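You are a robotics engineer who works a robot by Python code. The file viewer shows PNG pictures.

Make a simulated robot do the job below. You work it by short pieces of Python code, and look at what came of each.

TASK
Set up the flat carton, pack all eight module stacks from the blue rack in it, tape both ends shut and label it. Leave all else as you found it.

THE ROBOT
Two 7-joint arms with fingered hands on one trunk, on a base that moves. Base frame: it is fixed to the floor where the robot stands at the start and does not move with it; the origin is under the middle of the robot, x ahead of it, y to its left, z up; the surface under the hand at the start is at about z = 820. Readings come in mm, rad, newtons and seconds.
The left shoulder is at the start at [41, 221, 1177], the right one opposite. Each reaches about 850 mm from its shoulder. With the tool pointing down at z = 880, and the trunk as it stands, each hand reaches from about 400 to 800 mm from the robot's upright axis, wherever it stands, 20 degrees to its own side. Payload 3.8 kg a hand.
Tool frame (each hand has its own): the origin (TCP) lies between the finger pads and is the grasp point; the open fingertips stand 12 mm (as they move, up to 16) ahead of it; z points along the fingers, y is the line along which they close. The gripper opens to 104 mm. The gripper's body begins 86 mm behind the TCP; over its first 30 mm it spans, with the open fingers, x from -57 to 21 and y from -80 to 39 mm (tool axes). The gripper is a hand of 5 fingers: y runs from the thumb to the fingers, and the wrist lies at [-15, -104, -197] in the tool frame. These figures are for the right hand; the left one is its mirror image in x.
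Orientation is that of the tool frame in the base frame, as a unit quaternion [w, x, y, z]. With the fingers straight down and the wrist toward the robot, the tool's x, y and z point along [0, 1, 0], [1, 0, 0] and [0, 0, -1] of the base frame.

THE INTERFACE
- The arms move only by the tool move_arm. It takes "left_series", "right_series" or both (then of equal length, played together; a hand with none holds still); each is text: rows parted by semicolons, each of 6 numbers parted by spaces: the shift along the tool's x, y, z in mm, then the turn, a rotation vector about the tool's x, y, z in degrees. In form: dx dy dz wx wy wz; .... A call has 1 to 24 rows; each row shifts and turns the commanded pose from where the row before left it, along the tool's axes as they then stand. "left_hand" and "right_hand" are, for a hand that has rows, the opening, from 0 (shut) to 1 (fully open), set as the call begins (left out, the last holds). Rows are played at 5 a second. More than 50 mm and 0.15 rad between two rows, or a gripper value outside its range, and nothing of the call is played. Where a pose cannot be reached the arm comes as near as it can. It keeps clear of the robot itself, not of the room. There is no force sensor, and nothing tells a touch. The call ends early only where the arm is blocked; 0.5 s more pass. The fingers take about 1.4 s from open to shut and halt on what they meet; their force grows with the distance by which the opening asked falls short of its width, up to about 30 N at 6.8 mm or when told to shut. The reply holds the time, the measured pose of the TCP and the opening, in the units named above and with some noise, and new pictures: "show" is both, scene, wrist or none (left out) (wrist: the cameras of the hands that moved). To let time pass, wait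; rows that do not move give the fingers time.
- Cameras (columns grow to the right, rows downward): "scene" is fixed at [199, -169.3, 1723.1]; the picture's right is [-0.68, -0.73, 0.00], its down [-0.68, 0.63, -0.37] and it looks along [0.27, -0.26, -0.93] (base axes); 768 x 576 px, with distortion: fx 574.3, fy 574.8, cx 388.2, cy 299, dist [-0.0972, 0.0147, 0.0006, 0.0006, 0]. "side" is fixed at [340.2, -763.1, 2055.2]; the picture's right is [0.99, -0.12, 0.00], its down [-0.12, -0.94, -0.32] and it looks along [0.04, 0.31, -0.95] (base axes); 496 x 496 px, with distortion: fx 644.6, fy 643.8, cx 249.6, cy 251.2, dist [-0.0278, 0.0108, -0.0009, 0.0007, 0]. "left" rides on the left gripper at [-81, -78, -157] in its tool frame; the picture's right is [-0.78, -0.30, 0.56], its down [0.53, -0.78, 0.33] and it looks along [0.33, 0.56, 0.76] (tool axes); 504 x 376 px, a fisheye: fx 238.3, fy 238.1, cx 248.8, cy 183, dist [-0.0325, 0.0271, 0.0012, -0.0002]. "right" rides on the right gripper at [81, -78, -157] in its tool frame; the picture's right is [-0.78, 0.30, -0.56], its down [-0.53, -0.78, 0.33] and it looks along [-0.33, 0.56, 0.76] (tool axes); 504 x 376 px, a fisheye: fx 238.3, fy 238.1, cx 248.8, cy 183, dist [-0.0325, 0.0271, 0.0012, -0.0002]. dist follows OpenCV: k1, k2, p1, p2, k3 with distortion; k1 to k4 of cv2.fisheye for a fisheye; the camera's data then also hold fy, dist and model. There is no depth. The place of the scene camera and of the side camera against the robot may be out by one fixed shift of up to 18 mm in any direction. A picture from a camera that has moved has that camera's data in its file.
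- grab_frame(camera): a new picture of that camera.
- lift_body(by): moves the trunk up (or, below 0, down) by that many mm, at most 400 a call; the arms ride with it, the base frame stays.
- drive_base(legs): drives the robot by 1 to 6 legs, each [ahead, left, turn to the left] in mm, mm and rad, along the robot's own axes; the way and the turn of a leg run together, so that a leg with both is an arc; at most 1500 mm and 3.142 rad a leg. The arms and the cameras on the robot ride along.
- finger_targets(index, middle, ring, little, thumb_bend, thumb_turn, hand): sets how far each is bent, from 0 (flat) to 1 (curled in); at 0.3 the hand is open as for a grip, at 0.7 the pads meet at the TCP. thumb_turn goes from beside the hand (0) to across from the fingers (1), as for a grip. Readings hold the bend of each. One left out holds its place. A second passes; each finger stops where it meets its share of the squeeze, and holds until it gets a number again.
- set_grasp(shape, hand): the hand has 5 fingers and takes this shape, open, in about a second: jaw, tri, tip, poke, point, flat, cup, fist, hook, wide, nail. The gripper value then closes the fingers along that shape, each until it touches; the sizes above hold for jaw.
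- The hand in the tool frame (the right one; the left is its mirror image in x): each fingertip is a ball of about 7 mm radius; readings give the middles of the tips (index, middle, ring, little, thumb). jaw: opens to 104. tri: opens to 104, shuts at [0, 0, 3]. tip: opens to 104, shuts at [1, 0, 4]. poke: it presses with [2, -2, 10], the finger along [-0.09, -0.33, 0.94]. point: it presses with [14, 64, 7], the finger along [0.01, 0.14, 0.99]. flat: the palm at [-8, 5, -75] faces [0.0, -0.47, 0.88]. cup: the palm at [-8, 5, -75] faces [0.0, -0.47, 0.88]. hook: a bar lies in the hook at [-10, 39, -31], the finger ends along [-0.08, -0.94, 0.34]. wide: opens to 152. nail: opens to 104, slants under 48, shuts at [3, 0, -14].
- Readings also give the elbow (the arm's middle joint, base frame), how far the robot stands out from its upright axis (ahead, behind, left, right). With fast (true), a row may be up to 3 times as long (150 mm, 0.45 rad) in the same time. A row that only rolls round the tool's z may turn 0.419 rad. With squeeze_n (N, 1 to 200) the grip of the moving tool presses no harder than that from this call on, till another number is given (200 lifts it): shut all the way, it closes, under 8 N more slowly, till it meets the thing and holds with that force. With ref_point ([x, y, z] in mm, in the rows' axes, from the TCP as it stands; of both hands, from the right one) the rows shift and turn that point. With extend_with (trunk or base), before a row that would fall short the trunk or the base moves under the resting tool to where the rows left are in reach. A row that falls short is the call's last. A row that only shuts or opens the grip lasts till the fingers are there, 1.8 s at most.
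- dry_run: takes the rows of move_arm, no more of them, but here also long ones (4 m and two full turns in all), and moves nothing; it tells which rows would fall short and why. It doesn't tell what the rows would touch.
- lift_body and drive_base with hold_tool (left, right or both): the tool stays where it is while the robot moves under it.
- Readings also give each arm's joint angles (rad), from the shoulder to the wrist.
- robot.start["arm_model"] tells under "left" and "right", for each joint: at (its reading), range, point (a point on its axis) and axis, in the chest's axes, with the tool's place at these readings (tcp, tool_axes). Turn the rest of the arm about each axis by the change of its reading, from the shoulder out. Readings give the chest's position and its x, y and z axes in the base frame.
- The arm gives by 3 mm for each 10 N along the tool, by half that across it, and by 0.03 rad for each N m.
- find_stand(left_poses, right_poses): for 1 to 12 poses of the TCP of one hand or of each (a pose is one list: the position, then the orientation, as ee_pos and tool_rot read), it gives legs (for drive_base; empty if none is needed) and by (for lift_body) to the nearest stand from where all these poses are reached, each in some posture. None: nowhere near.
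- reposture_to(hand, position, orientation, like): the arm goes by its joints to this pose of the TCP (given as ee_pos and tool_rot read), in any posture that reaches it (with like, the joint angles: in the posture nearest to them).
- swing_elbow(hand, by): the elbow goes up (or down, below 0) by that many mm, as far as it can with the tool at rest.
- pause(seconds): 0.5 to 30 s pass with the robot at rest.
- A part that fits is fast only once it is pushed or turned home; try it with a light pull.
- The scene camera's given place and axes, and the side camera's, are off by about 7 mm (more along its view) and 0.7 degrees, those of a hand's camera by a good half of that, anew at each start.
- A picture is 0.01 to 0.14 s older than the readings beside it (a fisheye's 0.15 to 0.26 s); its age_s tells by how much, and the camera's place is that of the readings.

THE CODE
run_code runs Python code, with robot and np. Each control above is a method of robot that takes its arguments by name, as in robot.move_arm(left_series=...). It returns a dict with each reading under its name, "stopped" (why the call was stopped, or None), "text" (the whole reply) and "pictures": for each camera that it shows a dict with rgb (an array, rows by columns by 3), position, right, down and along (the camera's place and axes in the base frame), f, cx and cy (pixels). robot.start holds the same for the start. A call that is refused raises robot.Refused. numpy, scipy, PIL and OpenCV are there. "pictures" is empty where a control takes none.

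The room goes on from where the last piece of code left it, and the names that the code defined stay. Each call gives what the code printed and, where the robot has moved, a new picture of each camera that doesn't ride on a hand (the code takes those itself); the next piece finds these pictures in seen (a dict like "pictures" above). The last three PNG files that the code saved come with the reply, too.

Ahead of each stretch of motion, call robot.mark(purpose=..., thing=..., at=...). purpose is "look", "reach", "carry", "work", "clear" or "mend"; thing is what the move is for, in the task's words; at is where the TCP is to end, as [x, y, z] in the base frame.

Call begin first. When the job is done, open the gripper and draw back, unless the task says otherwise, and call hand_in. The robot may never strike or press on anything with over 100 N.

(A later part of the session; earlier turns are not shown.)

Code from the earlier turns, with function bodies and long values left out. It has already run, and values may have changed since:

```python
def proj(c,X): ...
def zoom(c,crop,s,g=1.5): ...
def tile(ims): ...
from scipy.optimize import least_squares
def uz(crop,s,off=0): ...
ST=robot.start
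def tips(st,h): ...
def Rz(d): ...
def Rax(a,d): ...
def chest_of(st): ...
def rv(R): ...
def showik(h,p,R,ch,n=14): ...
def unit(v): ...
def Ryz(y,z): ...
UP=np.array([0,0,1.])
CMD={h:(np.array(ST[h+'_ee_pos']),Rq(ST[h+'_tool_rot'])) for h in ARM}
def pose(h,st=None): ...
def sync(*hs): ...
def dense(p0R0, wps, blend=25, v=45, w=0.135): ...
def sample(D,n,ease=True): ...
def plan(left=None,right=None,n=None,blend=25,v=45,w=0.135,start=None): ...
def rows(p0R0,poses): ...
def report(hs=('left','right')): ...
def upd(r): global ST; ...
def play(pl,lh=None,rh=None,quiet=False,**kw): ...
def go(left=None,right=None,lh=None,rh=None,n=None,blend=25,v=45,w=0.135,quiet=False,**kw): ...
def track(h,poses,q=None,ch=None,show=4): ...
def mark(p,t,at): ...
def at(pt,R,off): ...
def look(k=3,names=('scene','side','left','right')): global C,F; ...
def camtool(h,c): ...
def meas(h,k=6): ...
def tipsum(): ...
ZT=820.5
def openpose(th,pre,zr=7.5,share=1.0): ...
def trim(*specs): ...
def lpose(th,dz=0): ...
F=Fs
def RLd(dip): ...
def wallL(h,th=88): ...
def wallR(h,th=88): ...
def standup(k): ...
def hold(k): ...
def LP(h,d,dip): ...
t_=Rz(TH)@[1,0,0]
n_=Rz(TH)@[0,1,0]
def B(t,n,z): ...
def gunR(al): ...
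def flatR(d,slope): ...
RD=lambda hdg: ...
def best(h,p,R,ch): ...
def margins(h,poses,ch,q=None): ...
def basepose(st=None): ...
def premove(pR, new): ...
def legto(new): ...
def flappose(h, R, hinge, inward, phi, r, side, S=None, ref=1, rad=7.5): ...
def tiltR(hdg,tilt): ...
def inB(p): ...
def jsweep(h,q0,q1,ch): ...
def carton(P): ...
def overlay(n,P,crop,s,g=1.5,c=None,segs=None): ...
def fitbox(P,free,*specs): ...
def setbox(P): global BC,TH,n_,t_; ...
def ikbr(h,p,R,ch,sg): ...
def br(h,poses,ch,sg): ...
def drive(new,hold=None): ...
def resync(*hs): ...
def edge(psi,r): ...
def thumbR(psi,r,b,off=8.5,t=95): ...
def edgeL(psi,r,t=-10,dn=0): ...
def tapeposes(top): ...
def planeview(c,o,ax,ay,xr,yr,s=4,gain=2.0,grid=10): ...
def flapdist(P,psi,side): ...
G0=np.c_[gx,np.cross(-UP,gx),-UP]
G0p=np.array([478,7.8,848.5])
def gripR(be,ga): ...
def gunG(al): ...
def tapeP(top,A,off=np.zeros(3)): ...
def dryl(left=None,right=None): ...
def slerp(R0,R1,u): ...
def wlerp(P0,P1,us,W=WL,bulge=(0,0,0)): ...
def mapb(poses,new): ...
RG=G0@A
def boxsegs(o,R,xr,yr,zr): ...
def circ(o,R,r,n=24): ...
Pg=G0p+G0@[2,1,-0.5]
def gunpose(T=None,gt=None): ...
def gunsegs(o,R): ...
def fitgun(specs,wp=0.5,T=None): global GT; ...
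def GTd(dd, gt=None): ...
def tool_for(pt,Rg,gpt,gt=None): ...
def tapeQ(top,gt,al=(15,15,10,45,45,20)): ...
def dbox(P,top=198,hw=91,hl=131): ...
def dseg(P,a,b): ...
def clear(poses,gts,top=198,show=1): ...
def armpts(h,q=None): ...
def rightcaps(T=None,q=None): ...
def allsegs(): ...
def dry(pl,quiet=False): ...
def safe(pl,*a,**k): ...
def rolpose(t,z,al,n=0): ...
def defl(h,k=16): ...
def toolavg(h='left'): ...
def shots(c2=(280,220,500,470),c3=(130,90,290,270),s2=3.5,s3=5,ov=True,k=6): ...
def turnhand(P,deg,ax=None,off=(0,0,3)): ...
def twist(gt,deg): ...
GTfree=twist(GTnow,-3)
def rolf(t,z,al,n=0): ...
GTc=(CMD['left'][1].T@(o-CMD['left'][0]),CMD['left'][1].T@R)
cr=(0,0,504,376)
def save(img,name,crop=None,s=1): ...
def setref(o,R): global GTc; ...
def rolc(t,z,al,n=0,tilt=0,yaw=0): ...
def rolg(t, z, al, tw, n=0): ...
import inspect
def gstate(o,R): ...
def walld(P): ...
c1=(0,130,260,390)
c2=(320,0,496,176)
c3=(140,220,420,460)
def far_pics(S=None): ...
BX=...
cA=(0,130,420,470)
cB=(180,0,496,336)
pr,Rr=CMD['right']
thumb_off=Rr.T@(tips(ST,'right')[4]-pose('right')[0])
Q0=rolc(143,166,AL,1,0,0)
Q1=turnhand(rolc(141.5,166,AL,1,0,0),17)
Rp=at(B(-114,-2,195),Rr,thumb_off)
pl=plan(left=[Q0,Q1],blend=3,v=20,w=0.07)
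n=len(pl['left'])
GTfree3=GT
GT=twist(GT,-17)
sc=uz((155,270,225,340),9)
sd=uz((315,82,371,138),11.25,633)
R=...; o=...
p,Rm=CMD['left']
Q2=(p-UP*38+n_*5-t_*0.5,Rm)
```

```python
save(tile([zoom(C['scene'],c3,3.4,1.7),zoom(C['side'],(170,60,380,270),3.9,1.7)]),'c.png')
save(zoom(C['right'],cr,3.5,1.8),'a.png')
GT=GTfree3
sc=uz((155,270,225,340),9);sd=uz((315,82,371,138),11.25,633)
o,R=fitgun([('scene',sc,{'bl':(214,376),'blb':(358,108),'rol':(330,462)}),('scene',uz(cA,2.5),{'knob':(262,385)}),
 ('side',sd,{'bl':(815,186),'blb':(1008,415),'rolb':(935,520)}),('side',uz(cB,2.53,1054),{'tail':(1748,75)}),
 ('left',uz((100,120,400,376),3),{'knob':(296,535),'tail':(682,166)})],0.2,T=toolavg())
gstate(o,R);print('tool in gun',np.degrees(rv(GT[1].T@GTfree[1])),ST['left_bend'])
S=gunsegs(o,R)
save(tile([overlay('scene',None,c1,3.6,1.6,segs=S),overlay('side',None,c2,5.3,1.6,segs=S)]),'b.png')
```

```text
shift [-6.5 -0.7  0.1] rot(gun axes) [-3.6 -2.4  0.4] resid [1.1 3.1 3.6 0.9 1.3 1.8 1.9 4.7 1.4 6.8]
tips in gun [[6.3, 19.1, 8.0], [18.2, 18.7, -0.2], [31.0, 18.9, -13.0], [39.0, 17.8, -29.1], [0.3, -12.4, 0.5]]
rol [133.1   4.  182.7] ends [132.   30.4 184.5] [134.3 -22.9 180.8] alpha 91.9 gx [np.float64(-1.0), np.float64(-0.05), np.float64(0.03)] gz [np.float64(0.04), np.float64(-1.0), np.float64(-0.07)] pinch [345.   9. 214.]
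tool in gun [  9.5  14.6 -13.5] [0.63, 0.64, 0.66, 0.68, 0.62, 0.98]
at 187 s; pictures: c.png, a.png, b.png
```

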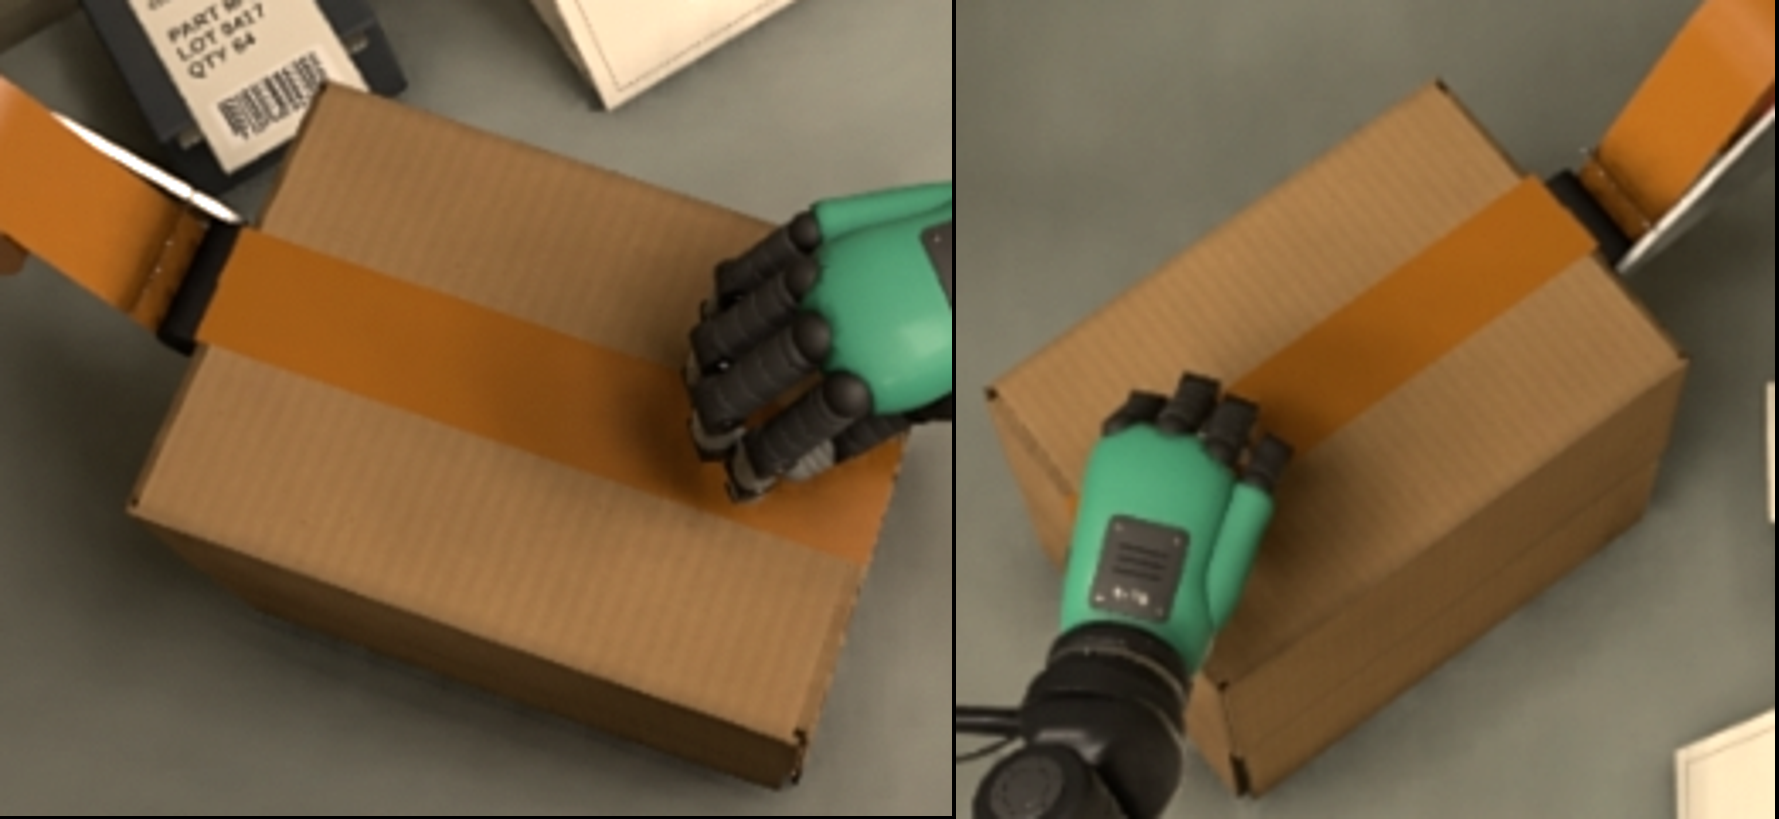

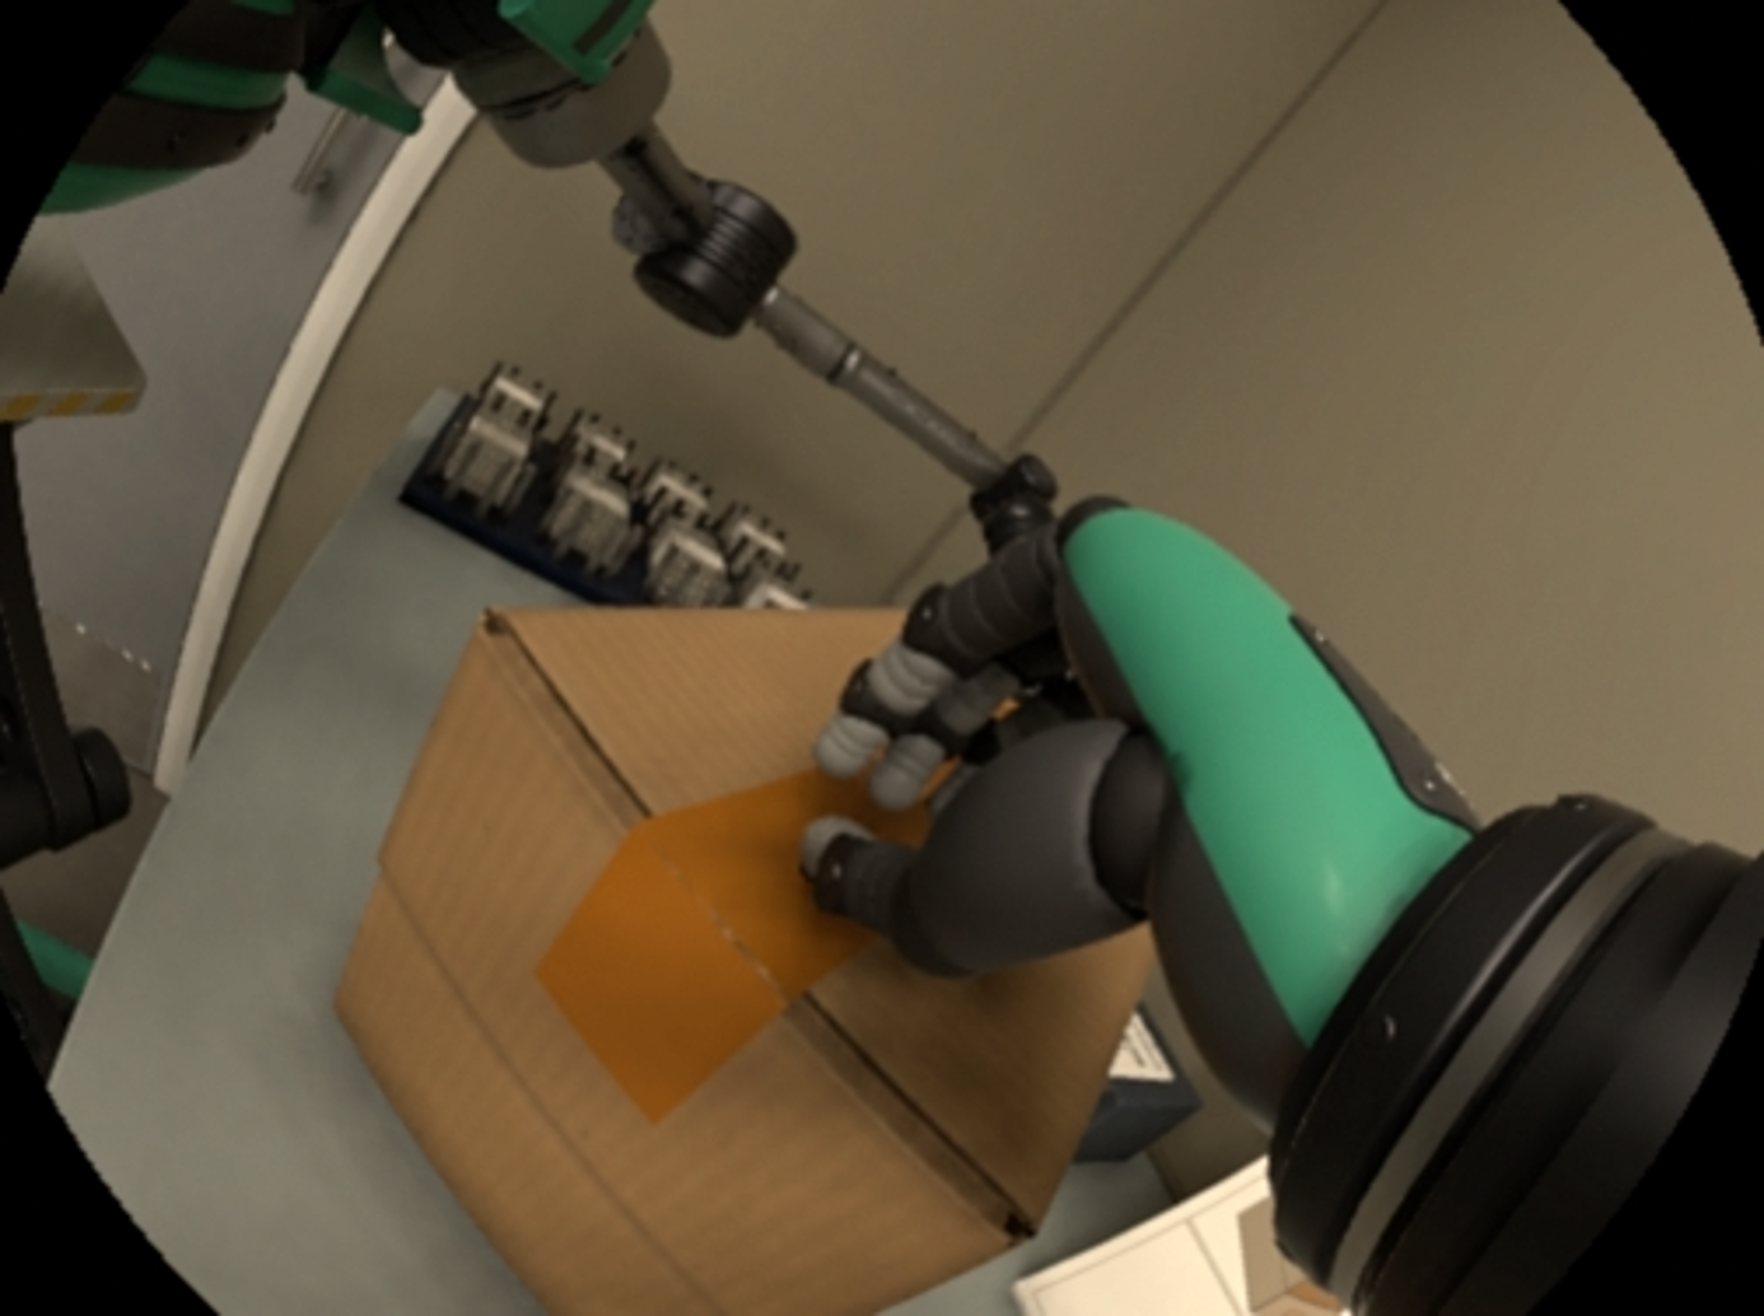

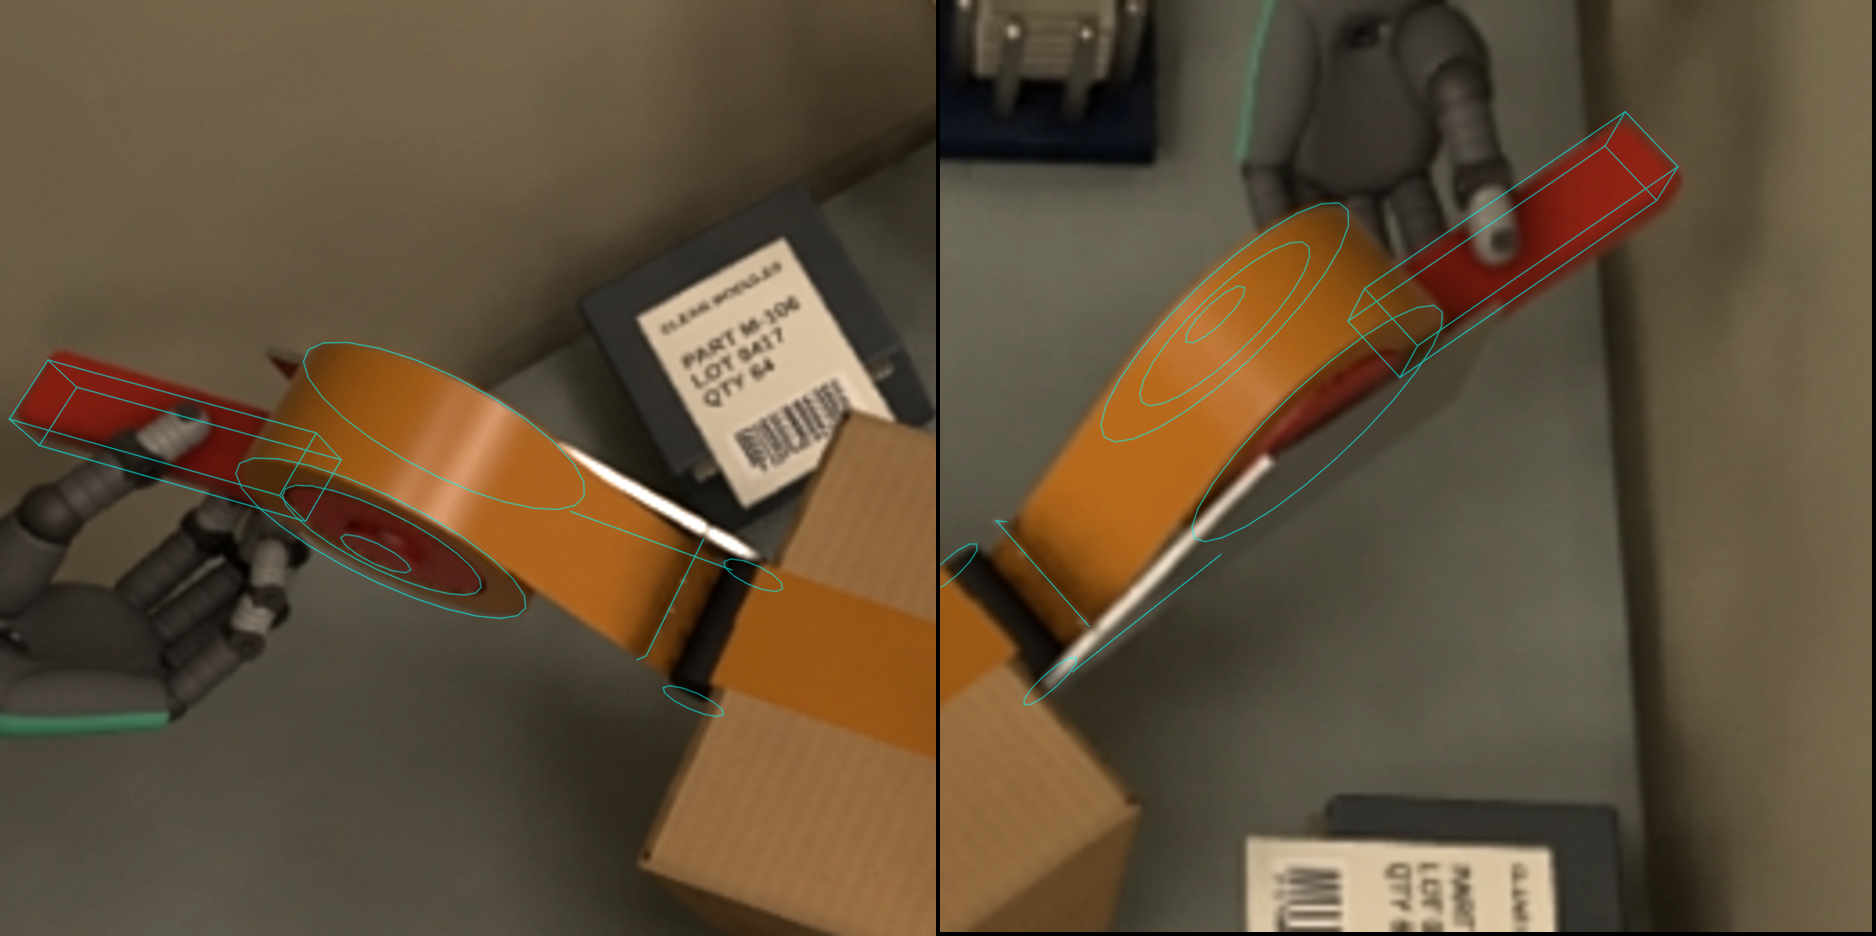

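```python
BX=fitbox(BX,['x','y','h','sk'],('scene',uz(c3,3.4),{'wfr':(324,80),'wfl':(128,508),'wnl':(800,738)}),
 ('side',uz((170,60,380,270),3.9,956),{'wfl':(1440,80),'wfr':(1688,358),'wnl':(986,392),'wnr':(1222,690)}),
 ('right',uz(cr,3.5),{'wnr':(1026,1242),'wnl':(484,616),'gnl':(336,1000)}))
setbox(BX);gstate(o,R)
Q3=turnhand(CMD['left'],-11);Q3=(Q3[0]-t_*2,Q3[1])
safe(plan(left=[Q3],v=12,w=0.05))
look(6)
defl('left');defl('right')
GTa=GT
far_pics()
save(tile([zoom(C['scene'],(155,270,225,340),9,2),zoom(C['side'],(315,82,371,138),11.25,2)]),'d.png')
```

```text
{'x': 447.4, 'y': -231.2, 'h': 29.1, 'sk': 0.0, 'zb': 92.1, 'n': 90.0, 'f': 90.0, 'l': 90.0, 'r': 90.0, 'W': 183.7, 'L': 262.8}
resid mm {'wfr@0': 8.4, 'wfl@1': 4.5, 'wnl@2': 1.9, 'wfl@3': 7.5, 'wfr@4': 6.0, 'wnl@5': 2.7, 'wnr@6': 2.3, 'wnr@7': 5.5, 'wnl@8': 4.4, 'gnl@9': 7.7}
rol [146.7  -2.3 182.7] ends [146.1  24.1 184.5] [147.3 -29.2 180.8] alpha 91.9 gx [np.float64(-1.0), np.float64(-0.02), np.float64(0.03)] gz [np.float64(0.02), np.float64(-1.0), np.float64(-0.07)] pinch [358.  -2. 214.]
left tcp [ 753.3  -64.7 1033.5] err [0.1 2.5 1.4] rot [-0.1  0.4 -0.4] w 15.5 q [0.75, 1.31, -0.52, 1.06, 2.32, -1.24, 1.7]
left give mm(t,n,z) [ 0.7  1.6 -1.6] deg about(t,n,z) [ 0.2  0.5 -0.3]
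right give mm(t,n,z) [ 1.1 -0.6  7. ] deg about(t,n,z) [ 0.  -0.4 -0.1]
at 189 s; pictures: scene, side, a.png, c.png, d.png
```

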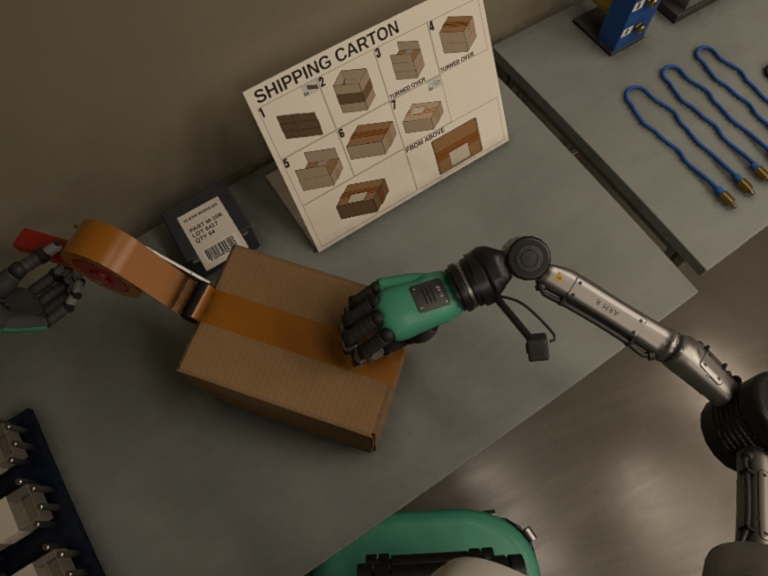

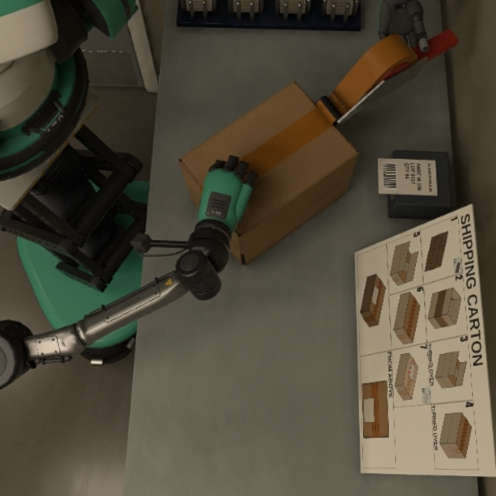

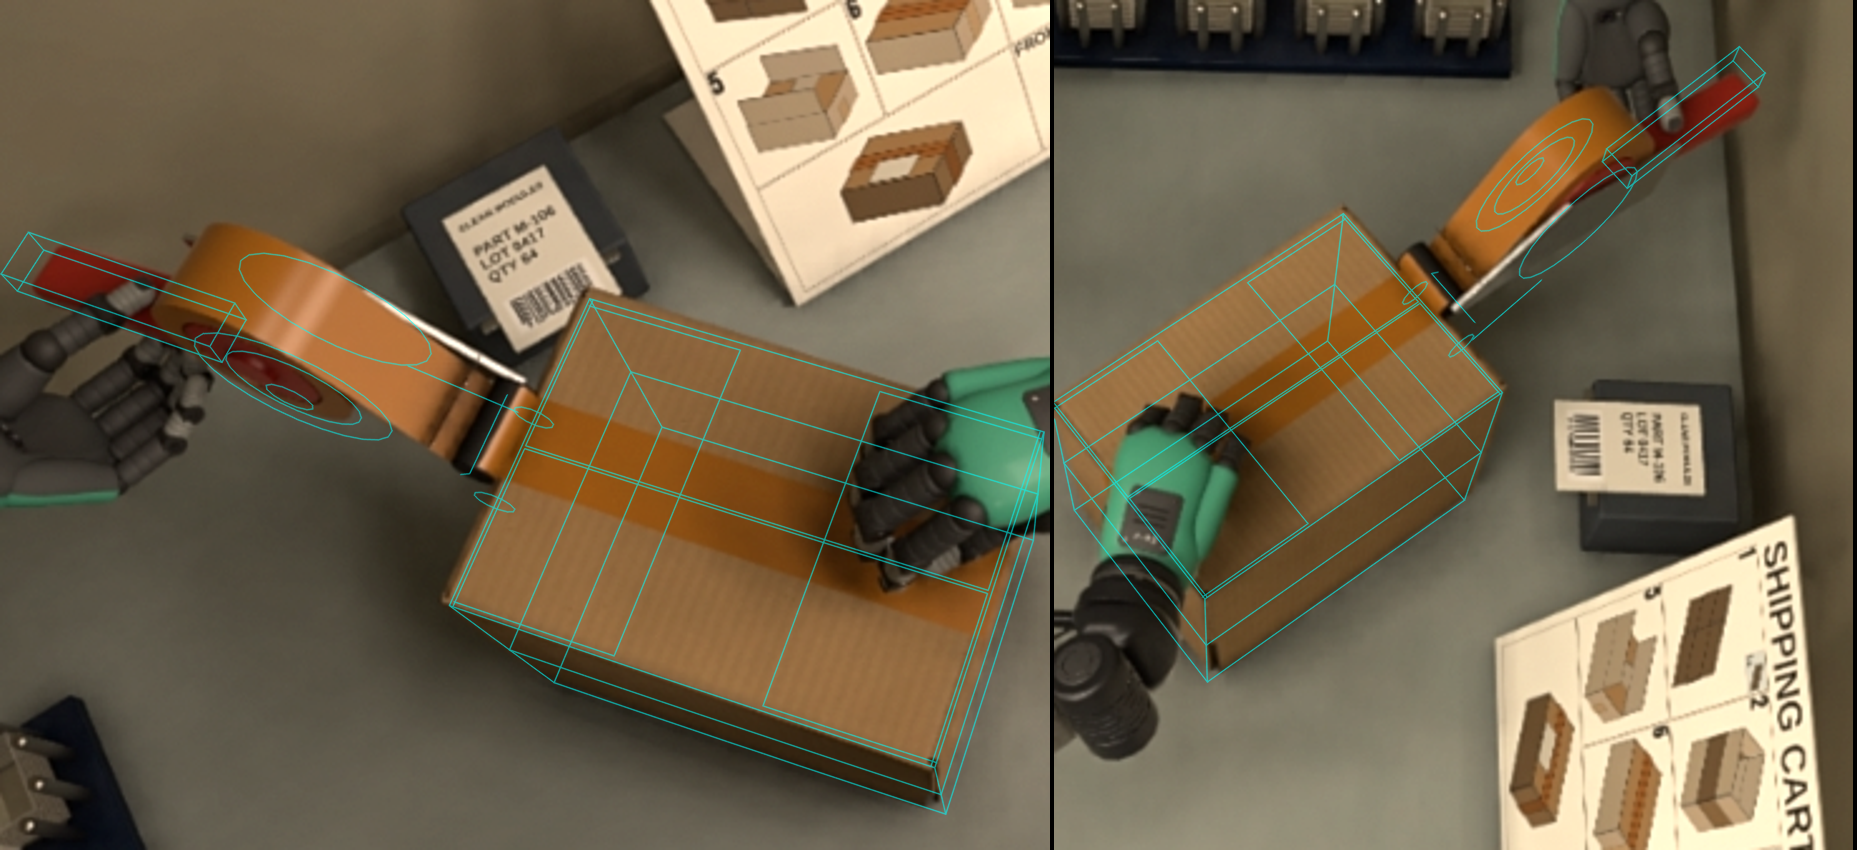

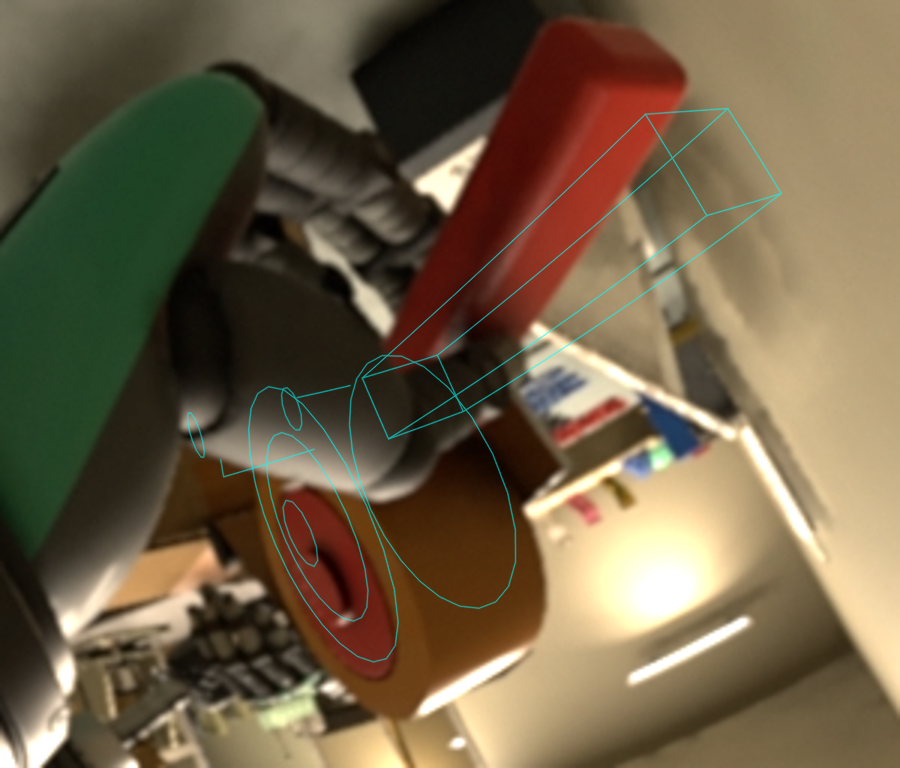

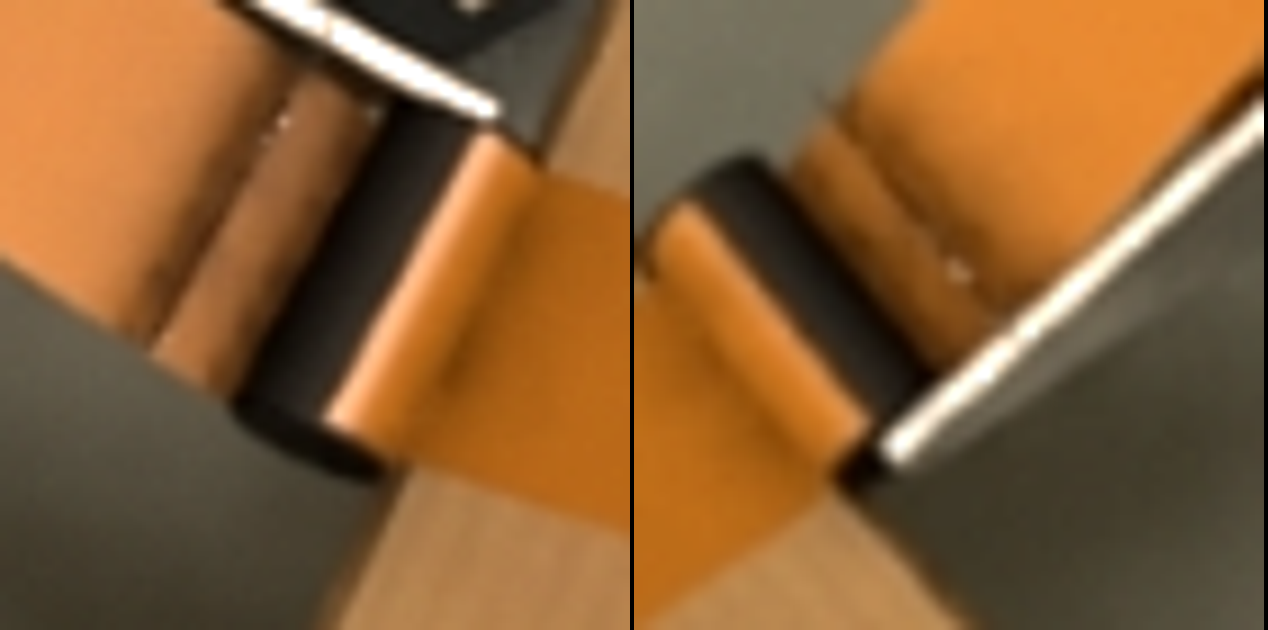

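```python
def box6(x,P=None):
    P=P or BX;X,E=carton({**P,'x':0,'y':0,'h':0,'sk':0});M=Rz(x[3])@Rax([0,1,0],x[4])@Rax([1,0,0],x[5])
    return {k:np.array([x[0],x[1],ZT+x[2]])+M@(v-[0,0,ZT]) for k,v in X.items()},E
def fit6(*specs,FF=None):
    FF=FF or F;O=[(FF[n],k,np.array(f(*v))) for n,f,d in specs for k,v in d.items()]
    def res(x):
        X,_=box6(x);return np.concatenate([(proj(c,X[k])[0]-uv)*np.linalg.norm(X[k]-c['position'])/c['f'] for c,k,uv in O])
    s=least_squares(res,[BX['x'],BX['y'],0,BX['h'],0,0],loss='soft_l1',f_scale=2);X,_=box6(s.x)
    print('x y z h pitch roll',s.x.round(1),'resid',np.linalg.norm(s.fun.reshape(-1,2),axis=1).round(1));print({k:round(float(X[k][2]-ZT),1) for k in X if k[0] in'gw'});return s.x
print('before:')
x6=fit6(('scene',uz(c3,3.4),{'wfr':(324,80),'wfl':(128,508),'wnl':(800,738),'gnl':(790,786)}),
 ('side',uz((170,60,380,270),3.9,956),{'wfl':(1440,80),'wfr':(1688,358),'wnl':(986,392),'wnr':(1222,690),'gnr':(1245,796),'gfr':(1645,516)}))
save(tile([zoom(C['scene'],c3,3.4,1.7),zoom(C['side'],(170,60,380,270),3.9,1.7)]),'c.png')
save(zoom(C['right'],cr,3.5,1.8),'a.png')
save(zoom(C['left'],cr,3.5,2.5),'b.png')
```

```text
before:
x y z h pitch roll [ 455.9 -227.9    9.5   29.    -3.5   -0.2] resid [0.6 1.  0.5 2.7 0.6 0.3 0.8 0.8 5.8 0.7]
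{'wnl': 192.8, 'gnl': 1.1, 'wnr': 193.5, 'gnr': 1.7, 'wfl': 209.0, 'gfl': 17.3, 'wfr': 209.7, 'gfr': 17.9}
at 189 s; pictures: c.png, a.png, b.png
```

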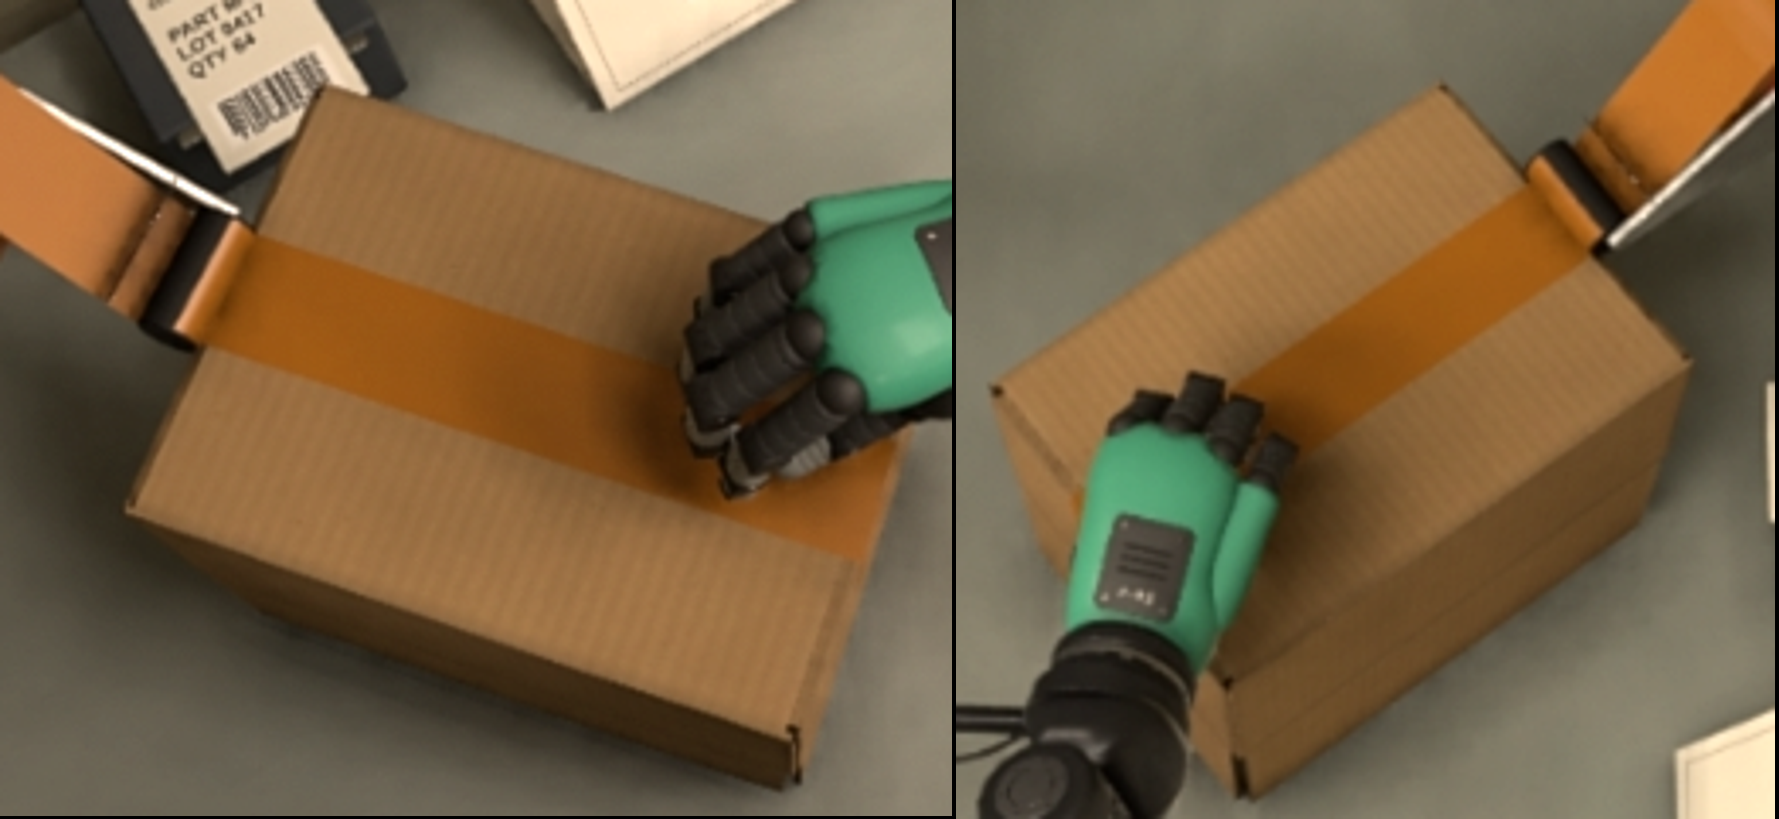

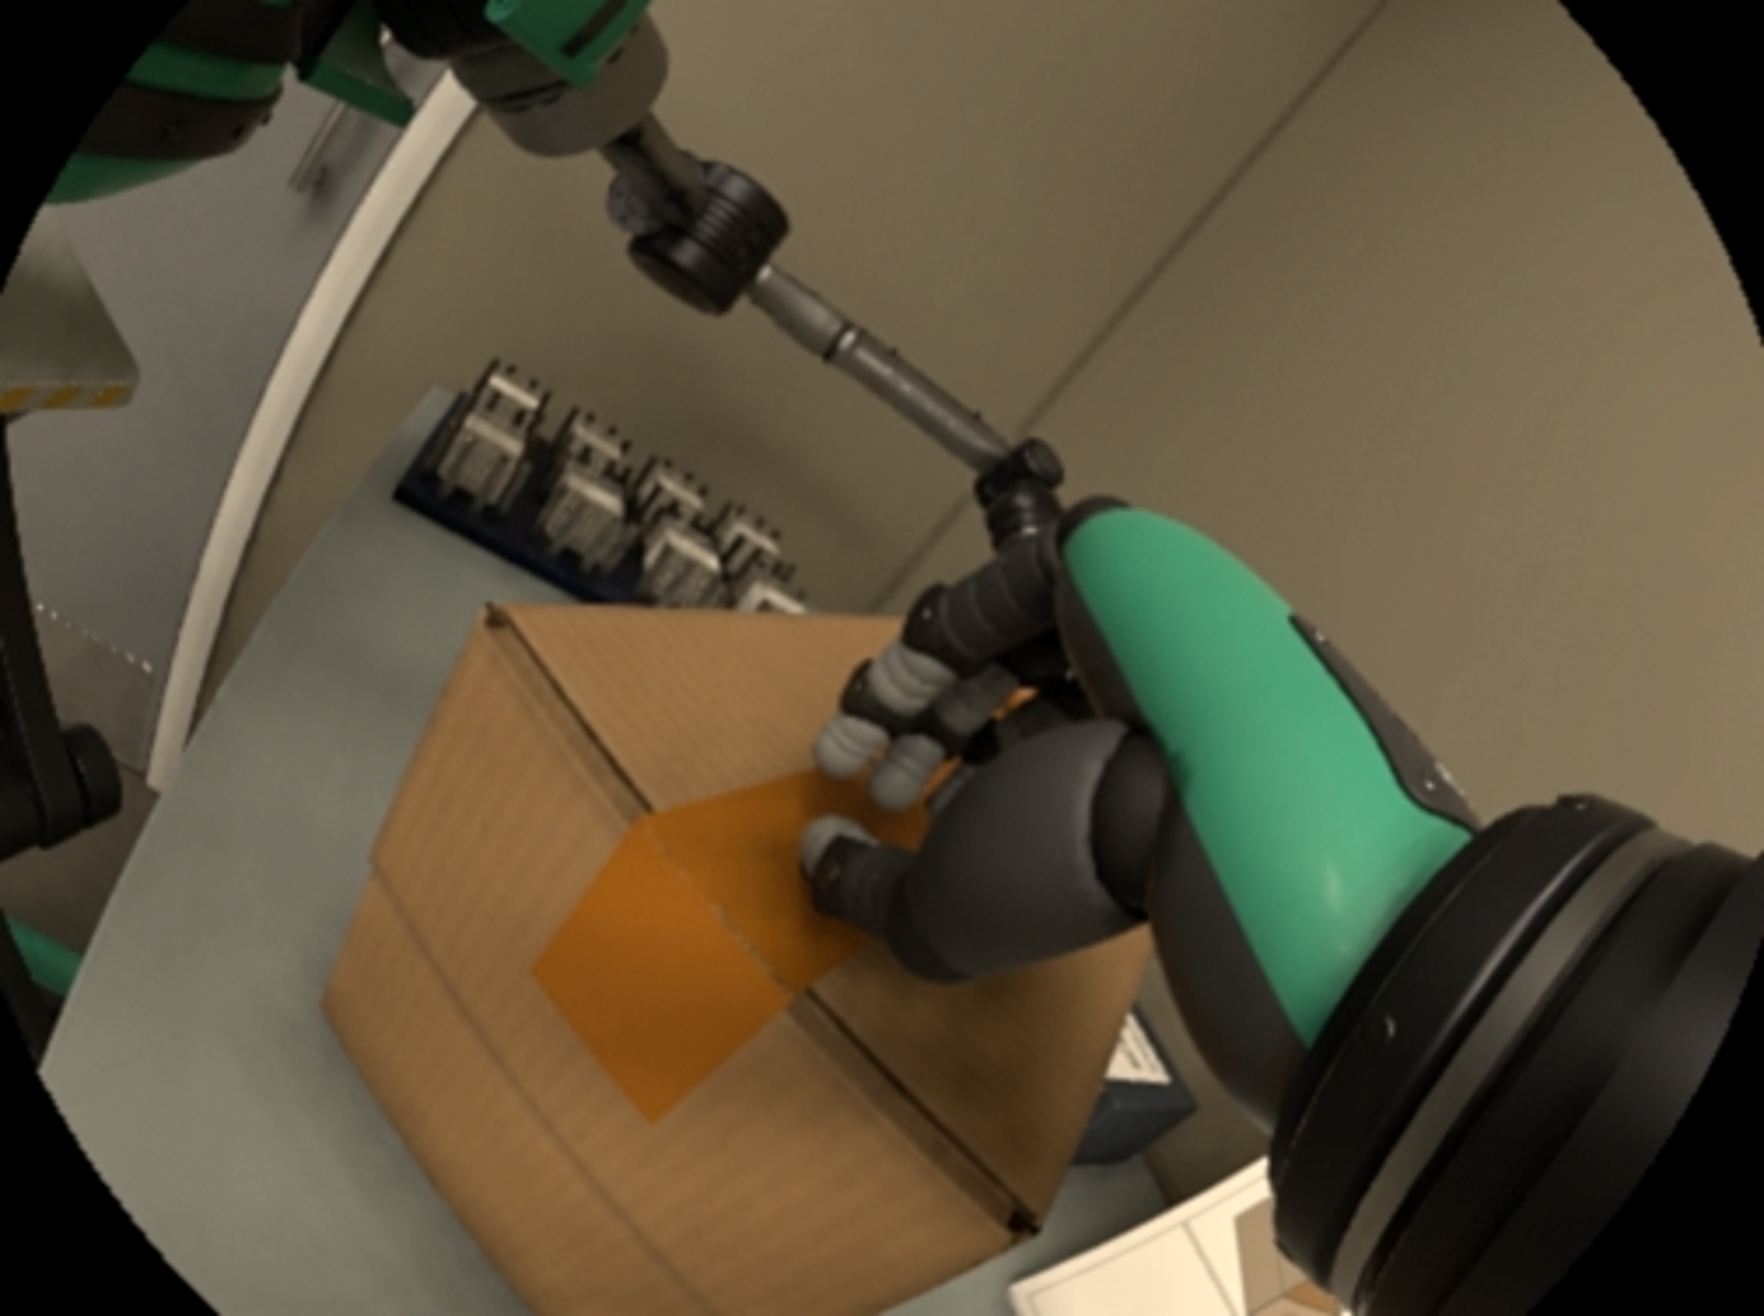

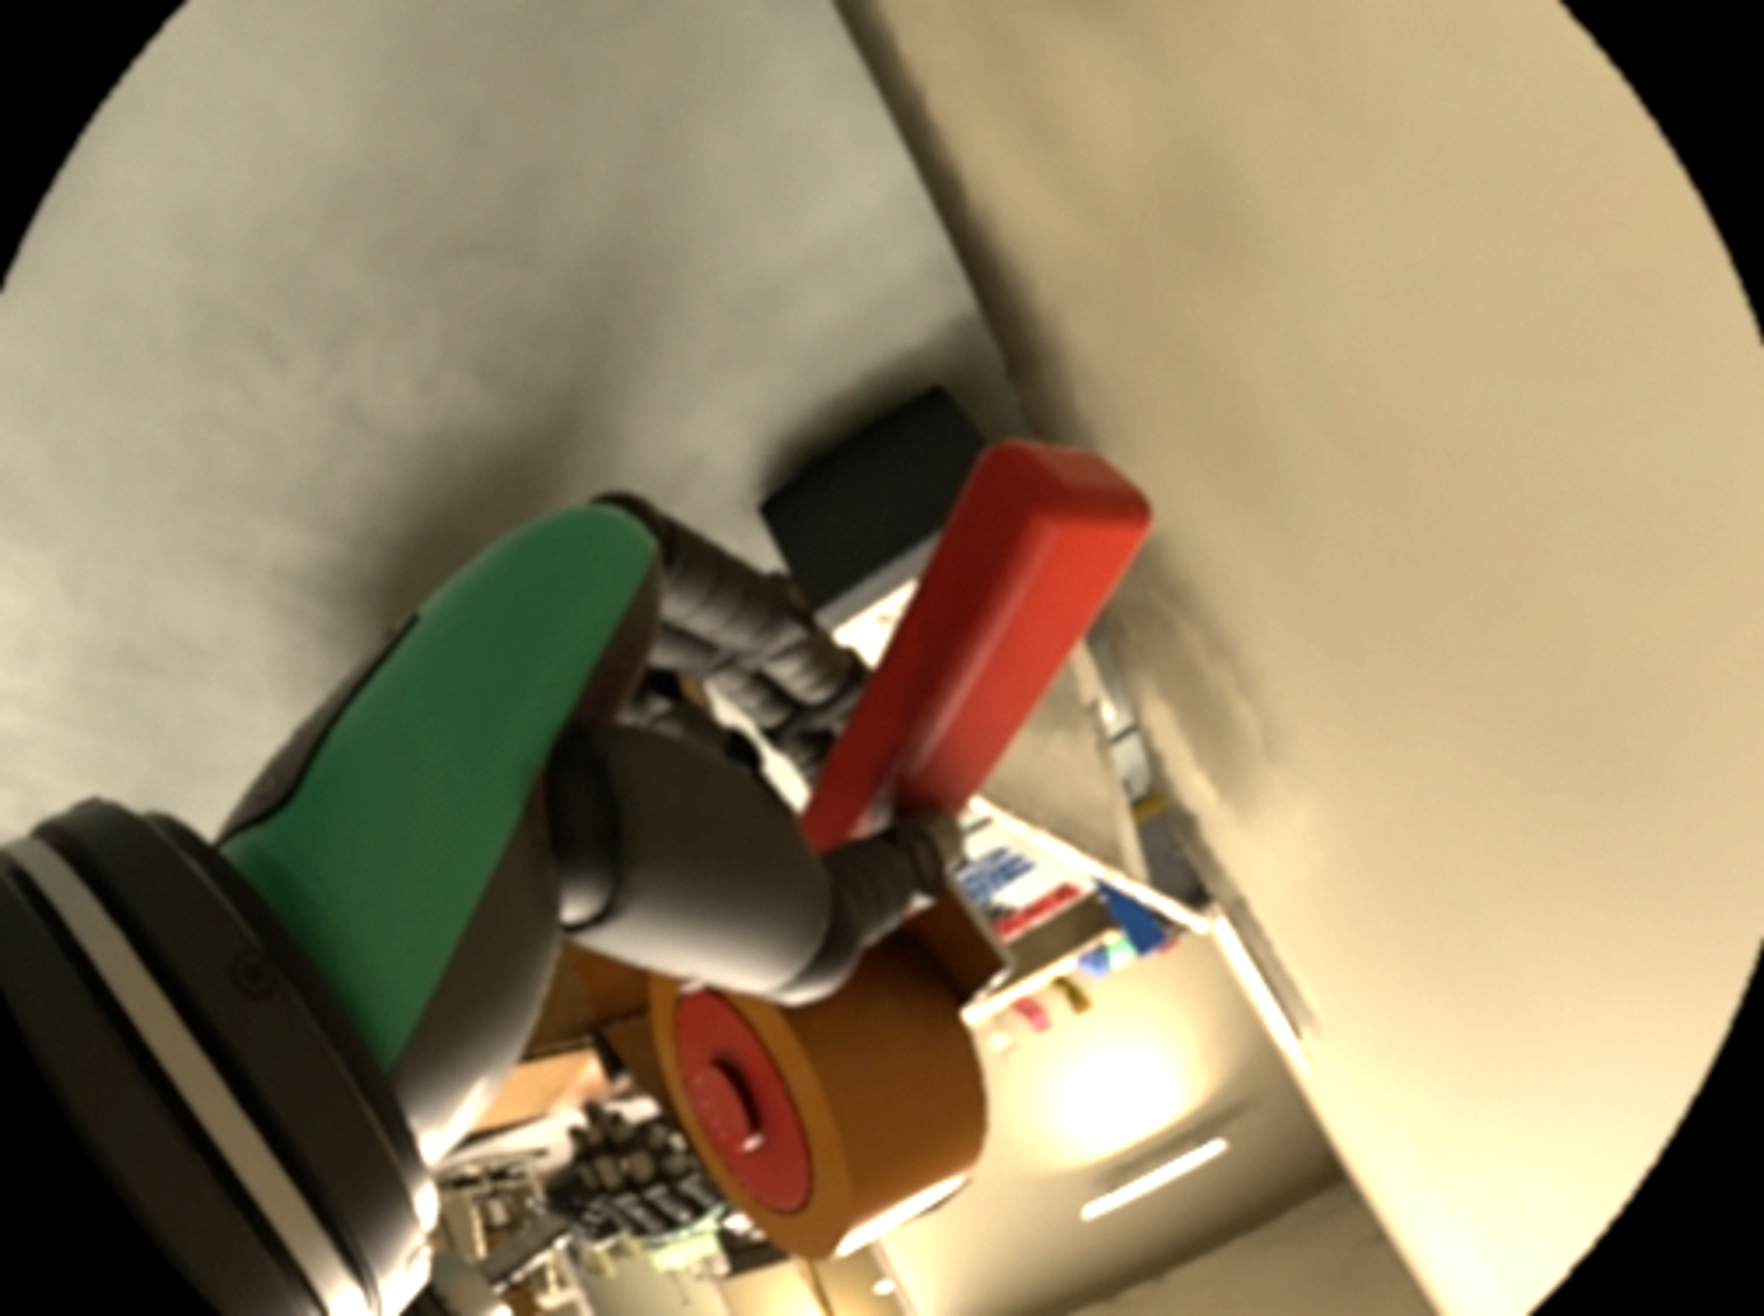

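```python
cS=(170,60,380,270)
x6=fit6(('scene',uz(c3,3.4),{'wfr':(321,84),'wfl':(125,508),'wnl':(794,734),'gnl':(790,786)}),
 ('side',uz(cS,3.9,956),{'wfl':(1443,84),'wfr':(1692,361),'wnl':(990,388),'wnr':(1226,687),'gnr':(1248,798),'gfr':(1641,520)}),
 ('right',uz(cr,3.5),{'wnr':(1030,1240),'wnl':(484,610),'gnl':(324,1003)}))
X6,E6=box6(x6)
# level pose the carton will fall back to: pivot on the near bottom edge
piv6=(X6['gnl']+X6['gnr'])/2;tt=Rz(x6[3])@[1,0,0];cc=piv6+tt*BX['L']/2
BX={**BX,'x':cc[0],'y':cc[1],'h':x6[3],'sk':0};setbox(BX);print(BX)
print('far edge now',inB((X6['wfl']+X6['wfr'])/2),'thumb',inB(tips(ST,'right')[4]))
GT=twist(GTfree3,19)
sc=uz((155,270,225,340),9);sd=uz((315,82,371,138),11.25,633)
o,R=fitgun([('scene',sc,{'bl':(135,335),'blb':(305,70),'rol':(308,442)}),('scene',uz(cA,2.5),{'knob':(245,368),'tail':(45,268)}),
 ('side',sd,{'bl':(822,98),'blb':(1000,318),'rolb':(905,440)}),('side',uz(cB,2.53,1054),{'tail':(1746,92)}),
 ('left',uz(cr,3.5),{'knob':(728,1102),'tail':(1066,484)})],0.2,T=toolavg())
gstate(o,R);print('tool in gun',np.degrees(rv(GT[1].T@GTfree[1])),ST['left_bend'])
S=gunsegs(o,R)+[(X6[a],X6[b]) for a,b in E6]
save(tile([overlay('scene',None,cA,2.5,1.6,segs=S),overlay('side',None,cB,2.53,1.6,segs=S)]),'b.png')
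save(overlay('left',None,(100,120,400,376),4,3,segs=S),'c.png')
```

```text
x y z h pitch roll [ 456.1 -228.5    6.1   29.1   -2.8   -0.3] resid [0.4 0.4 1.1 2.4 0.6 1.  1.1 1.7 5.9 2.5 3.9 1.  1.6]
{'wnl': 191.1, 'gnl': -0.8, 'wnr': 192.1, 'gnr': 0.2, 'wfl': 203.9, 'gfl': 12.0, 'wfr': 204.8, 'gfr': 12.9}
{'x': np.float64(456.2519737395099), 'y': np.float64(-228.39061528799834), 'h': np.float64(29.078170555498406), 'sk': 0, 'zb': np.float64(92.12717949487177), 'n': 90, 'f': 90, 'l': 90, 'r': 90, 'W': np.float64(183.6706220685613), 'L': np.float64(262.8396326314197)}
far edge now [121.8   1.  204.3] thumb [-107.4   -2.6  202.6]
shift [-8.1 -0.4  1.4] rot(gun axes) [-2.9 -0.4  3.2] resid [3.2 2.4 3.6 3.3 6.2 1.3 2.4 2.5 1.4 4.9 9.2]
tips in gun [[2.6, 17.1, 6.1], [17.9, 16.7, -1.8], [30.6, 17.8, -14.1], [38.7, 24.0, -29.4], [4.3, -13.2, 0.4]]
rol [135.1   3.6 204.7] ends [135.8  30.  206.2] [134.3 -23.4 203.1] alpha 98.3 gx [np.float64(-0.99), np.float64(0.02), np.float64(0.14)] gz [np.float64(-0.03), np.float64(-1.0), np.float64(-0.06)] pinch [349.  -5. 213.]
tool in gun [ 7.4 12.7  2.7] [0.62, 0.65, 0.69, 0.68, 0.64, 0.97]
at 189 s; pictures: b.png, c.png
```

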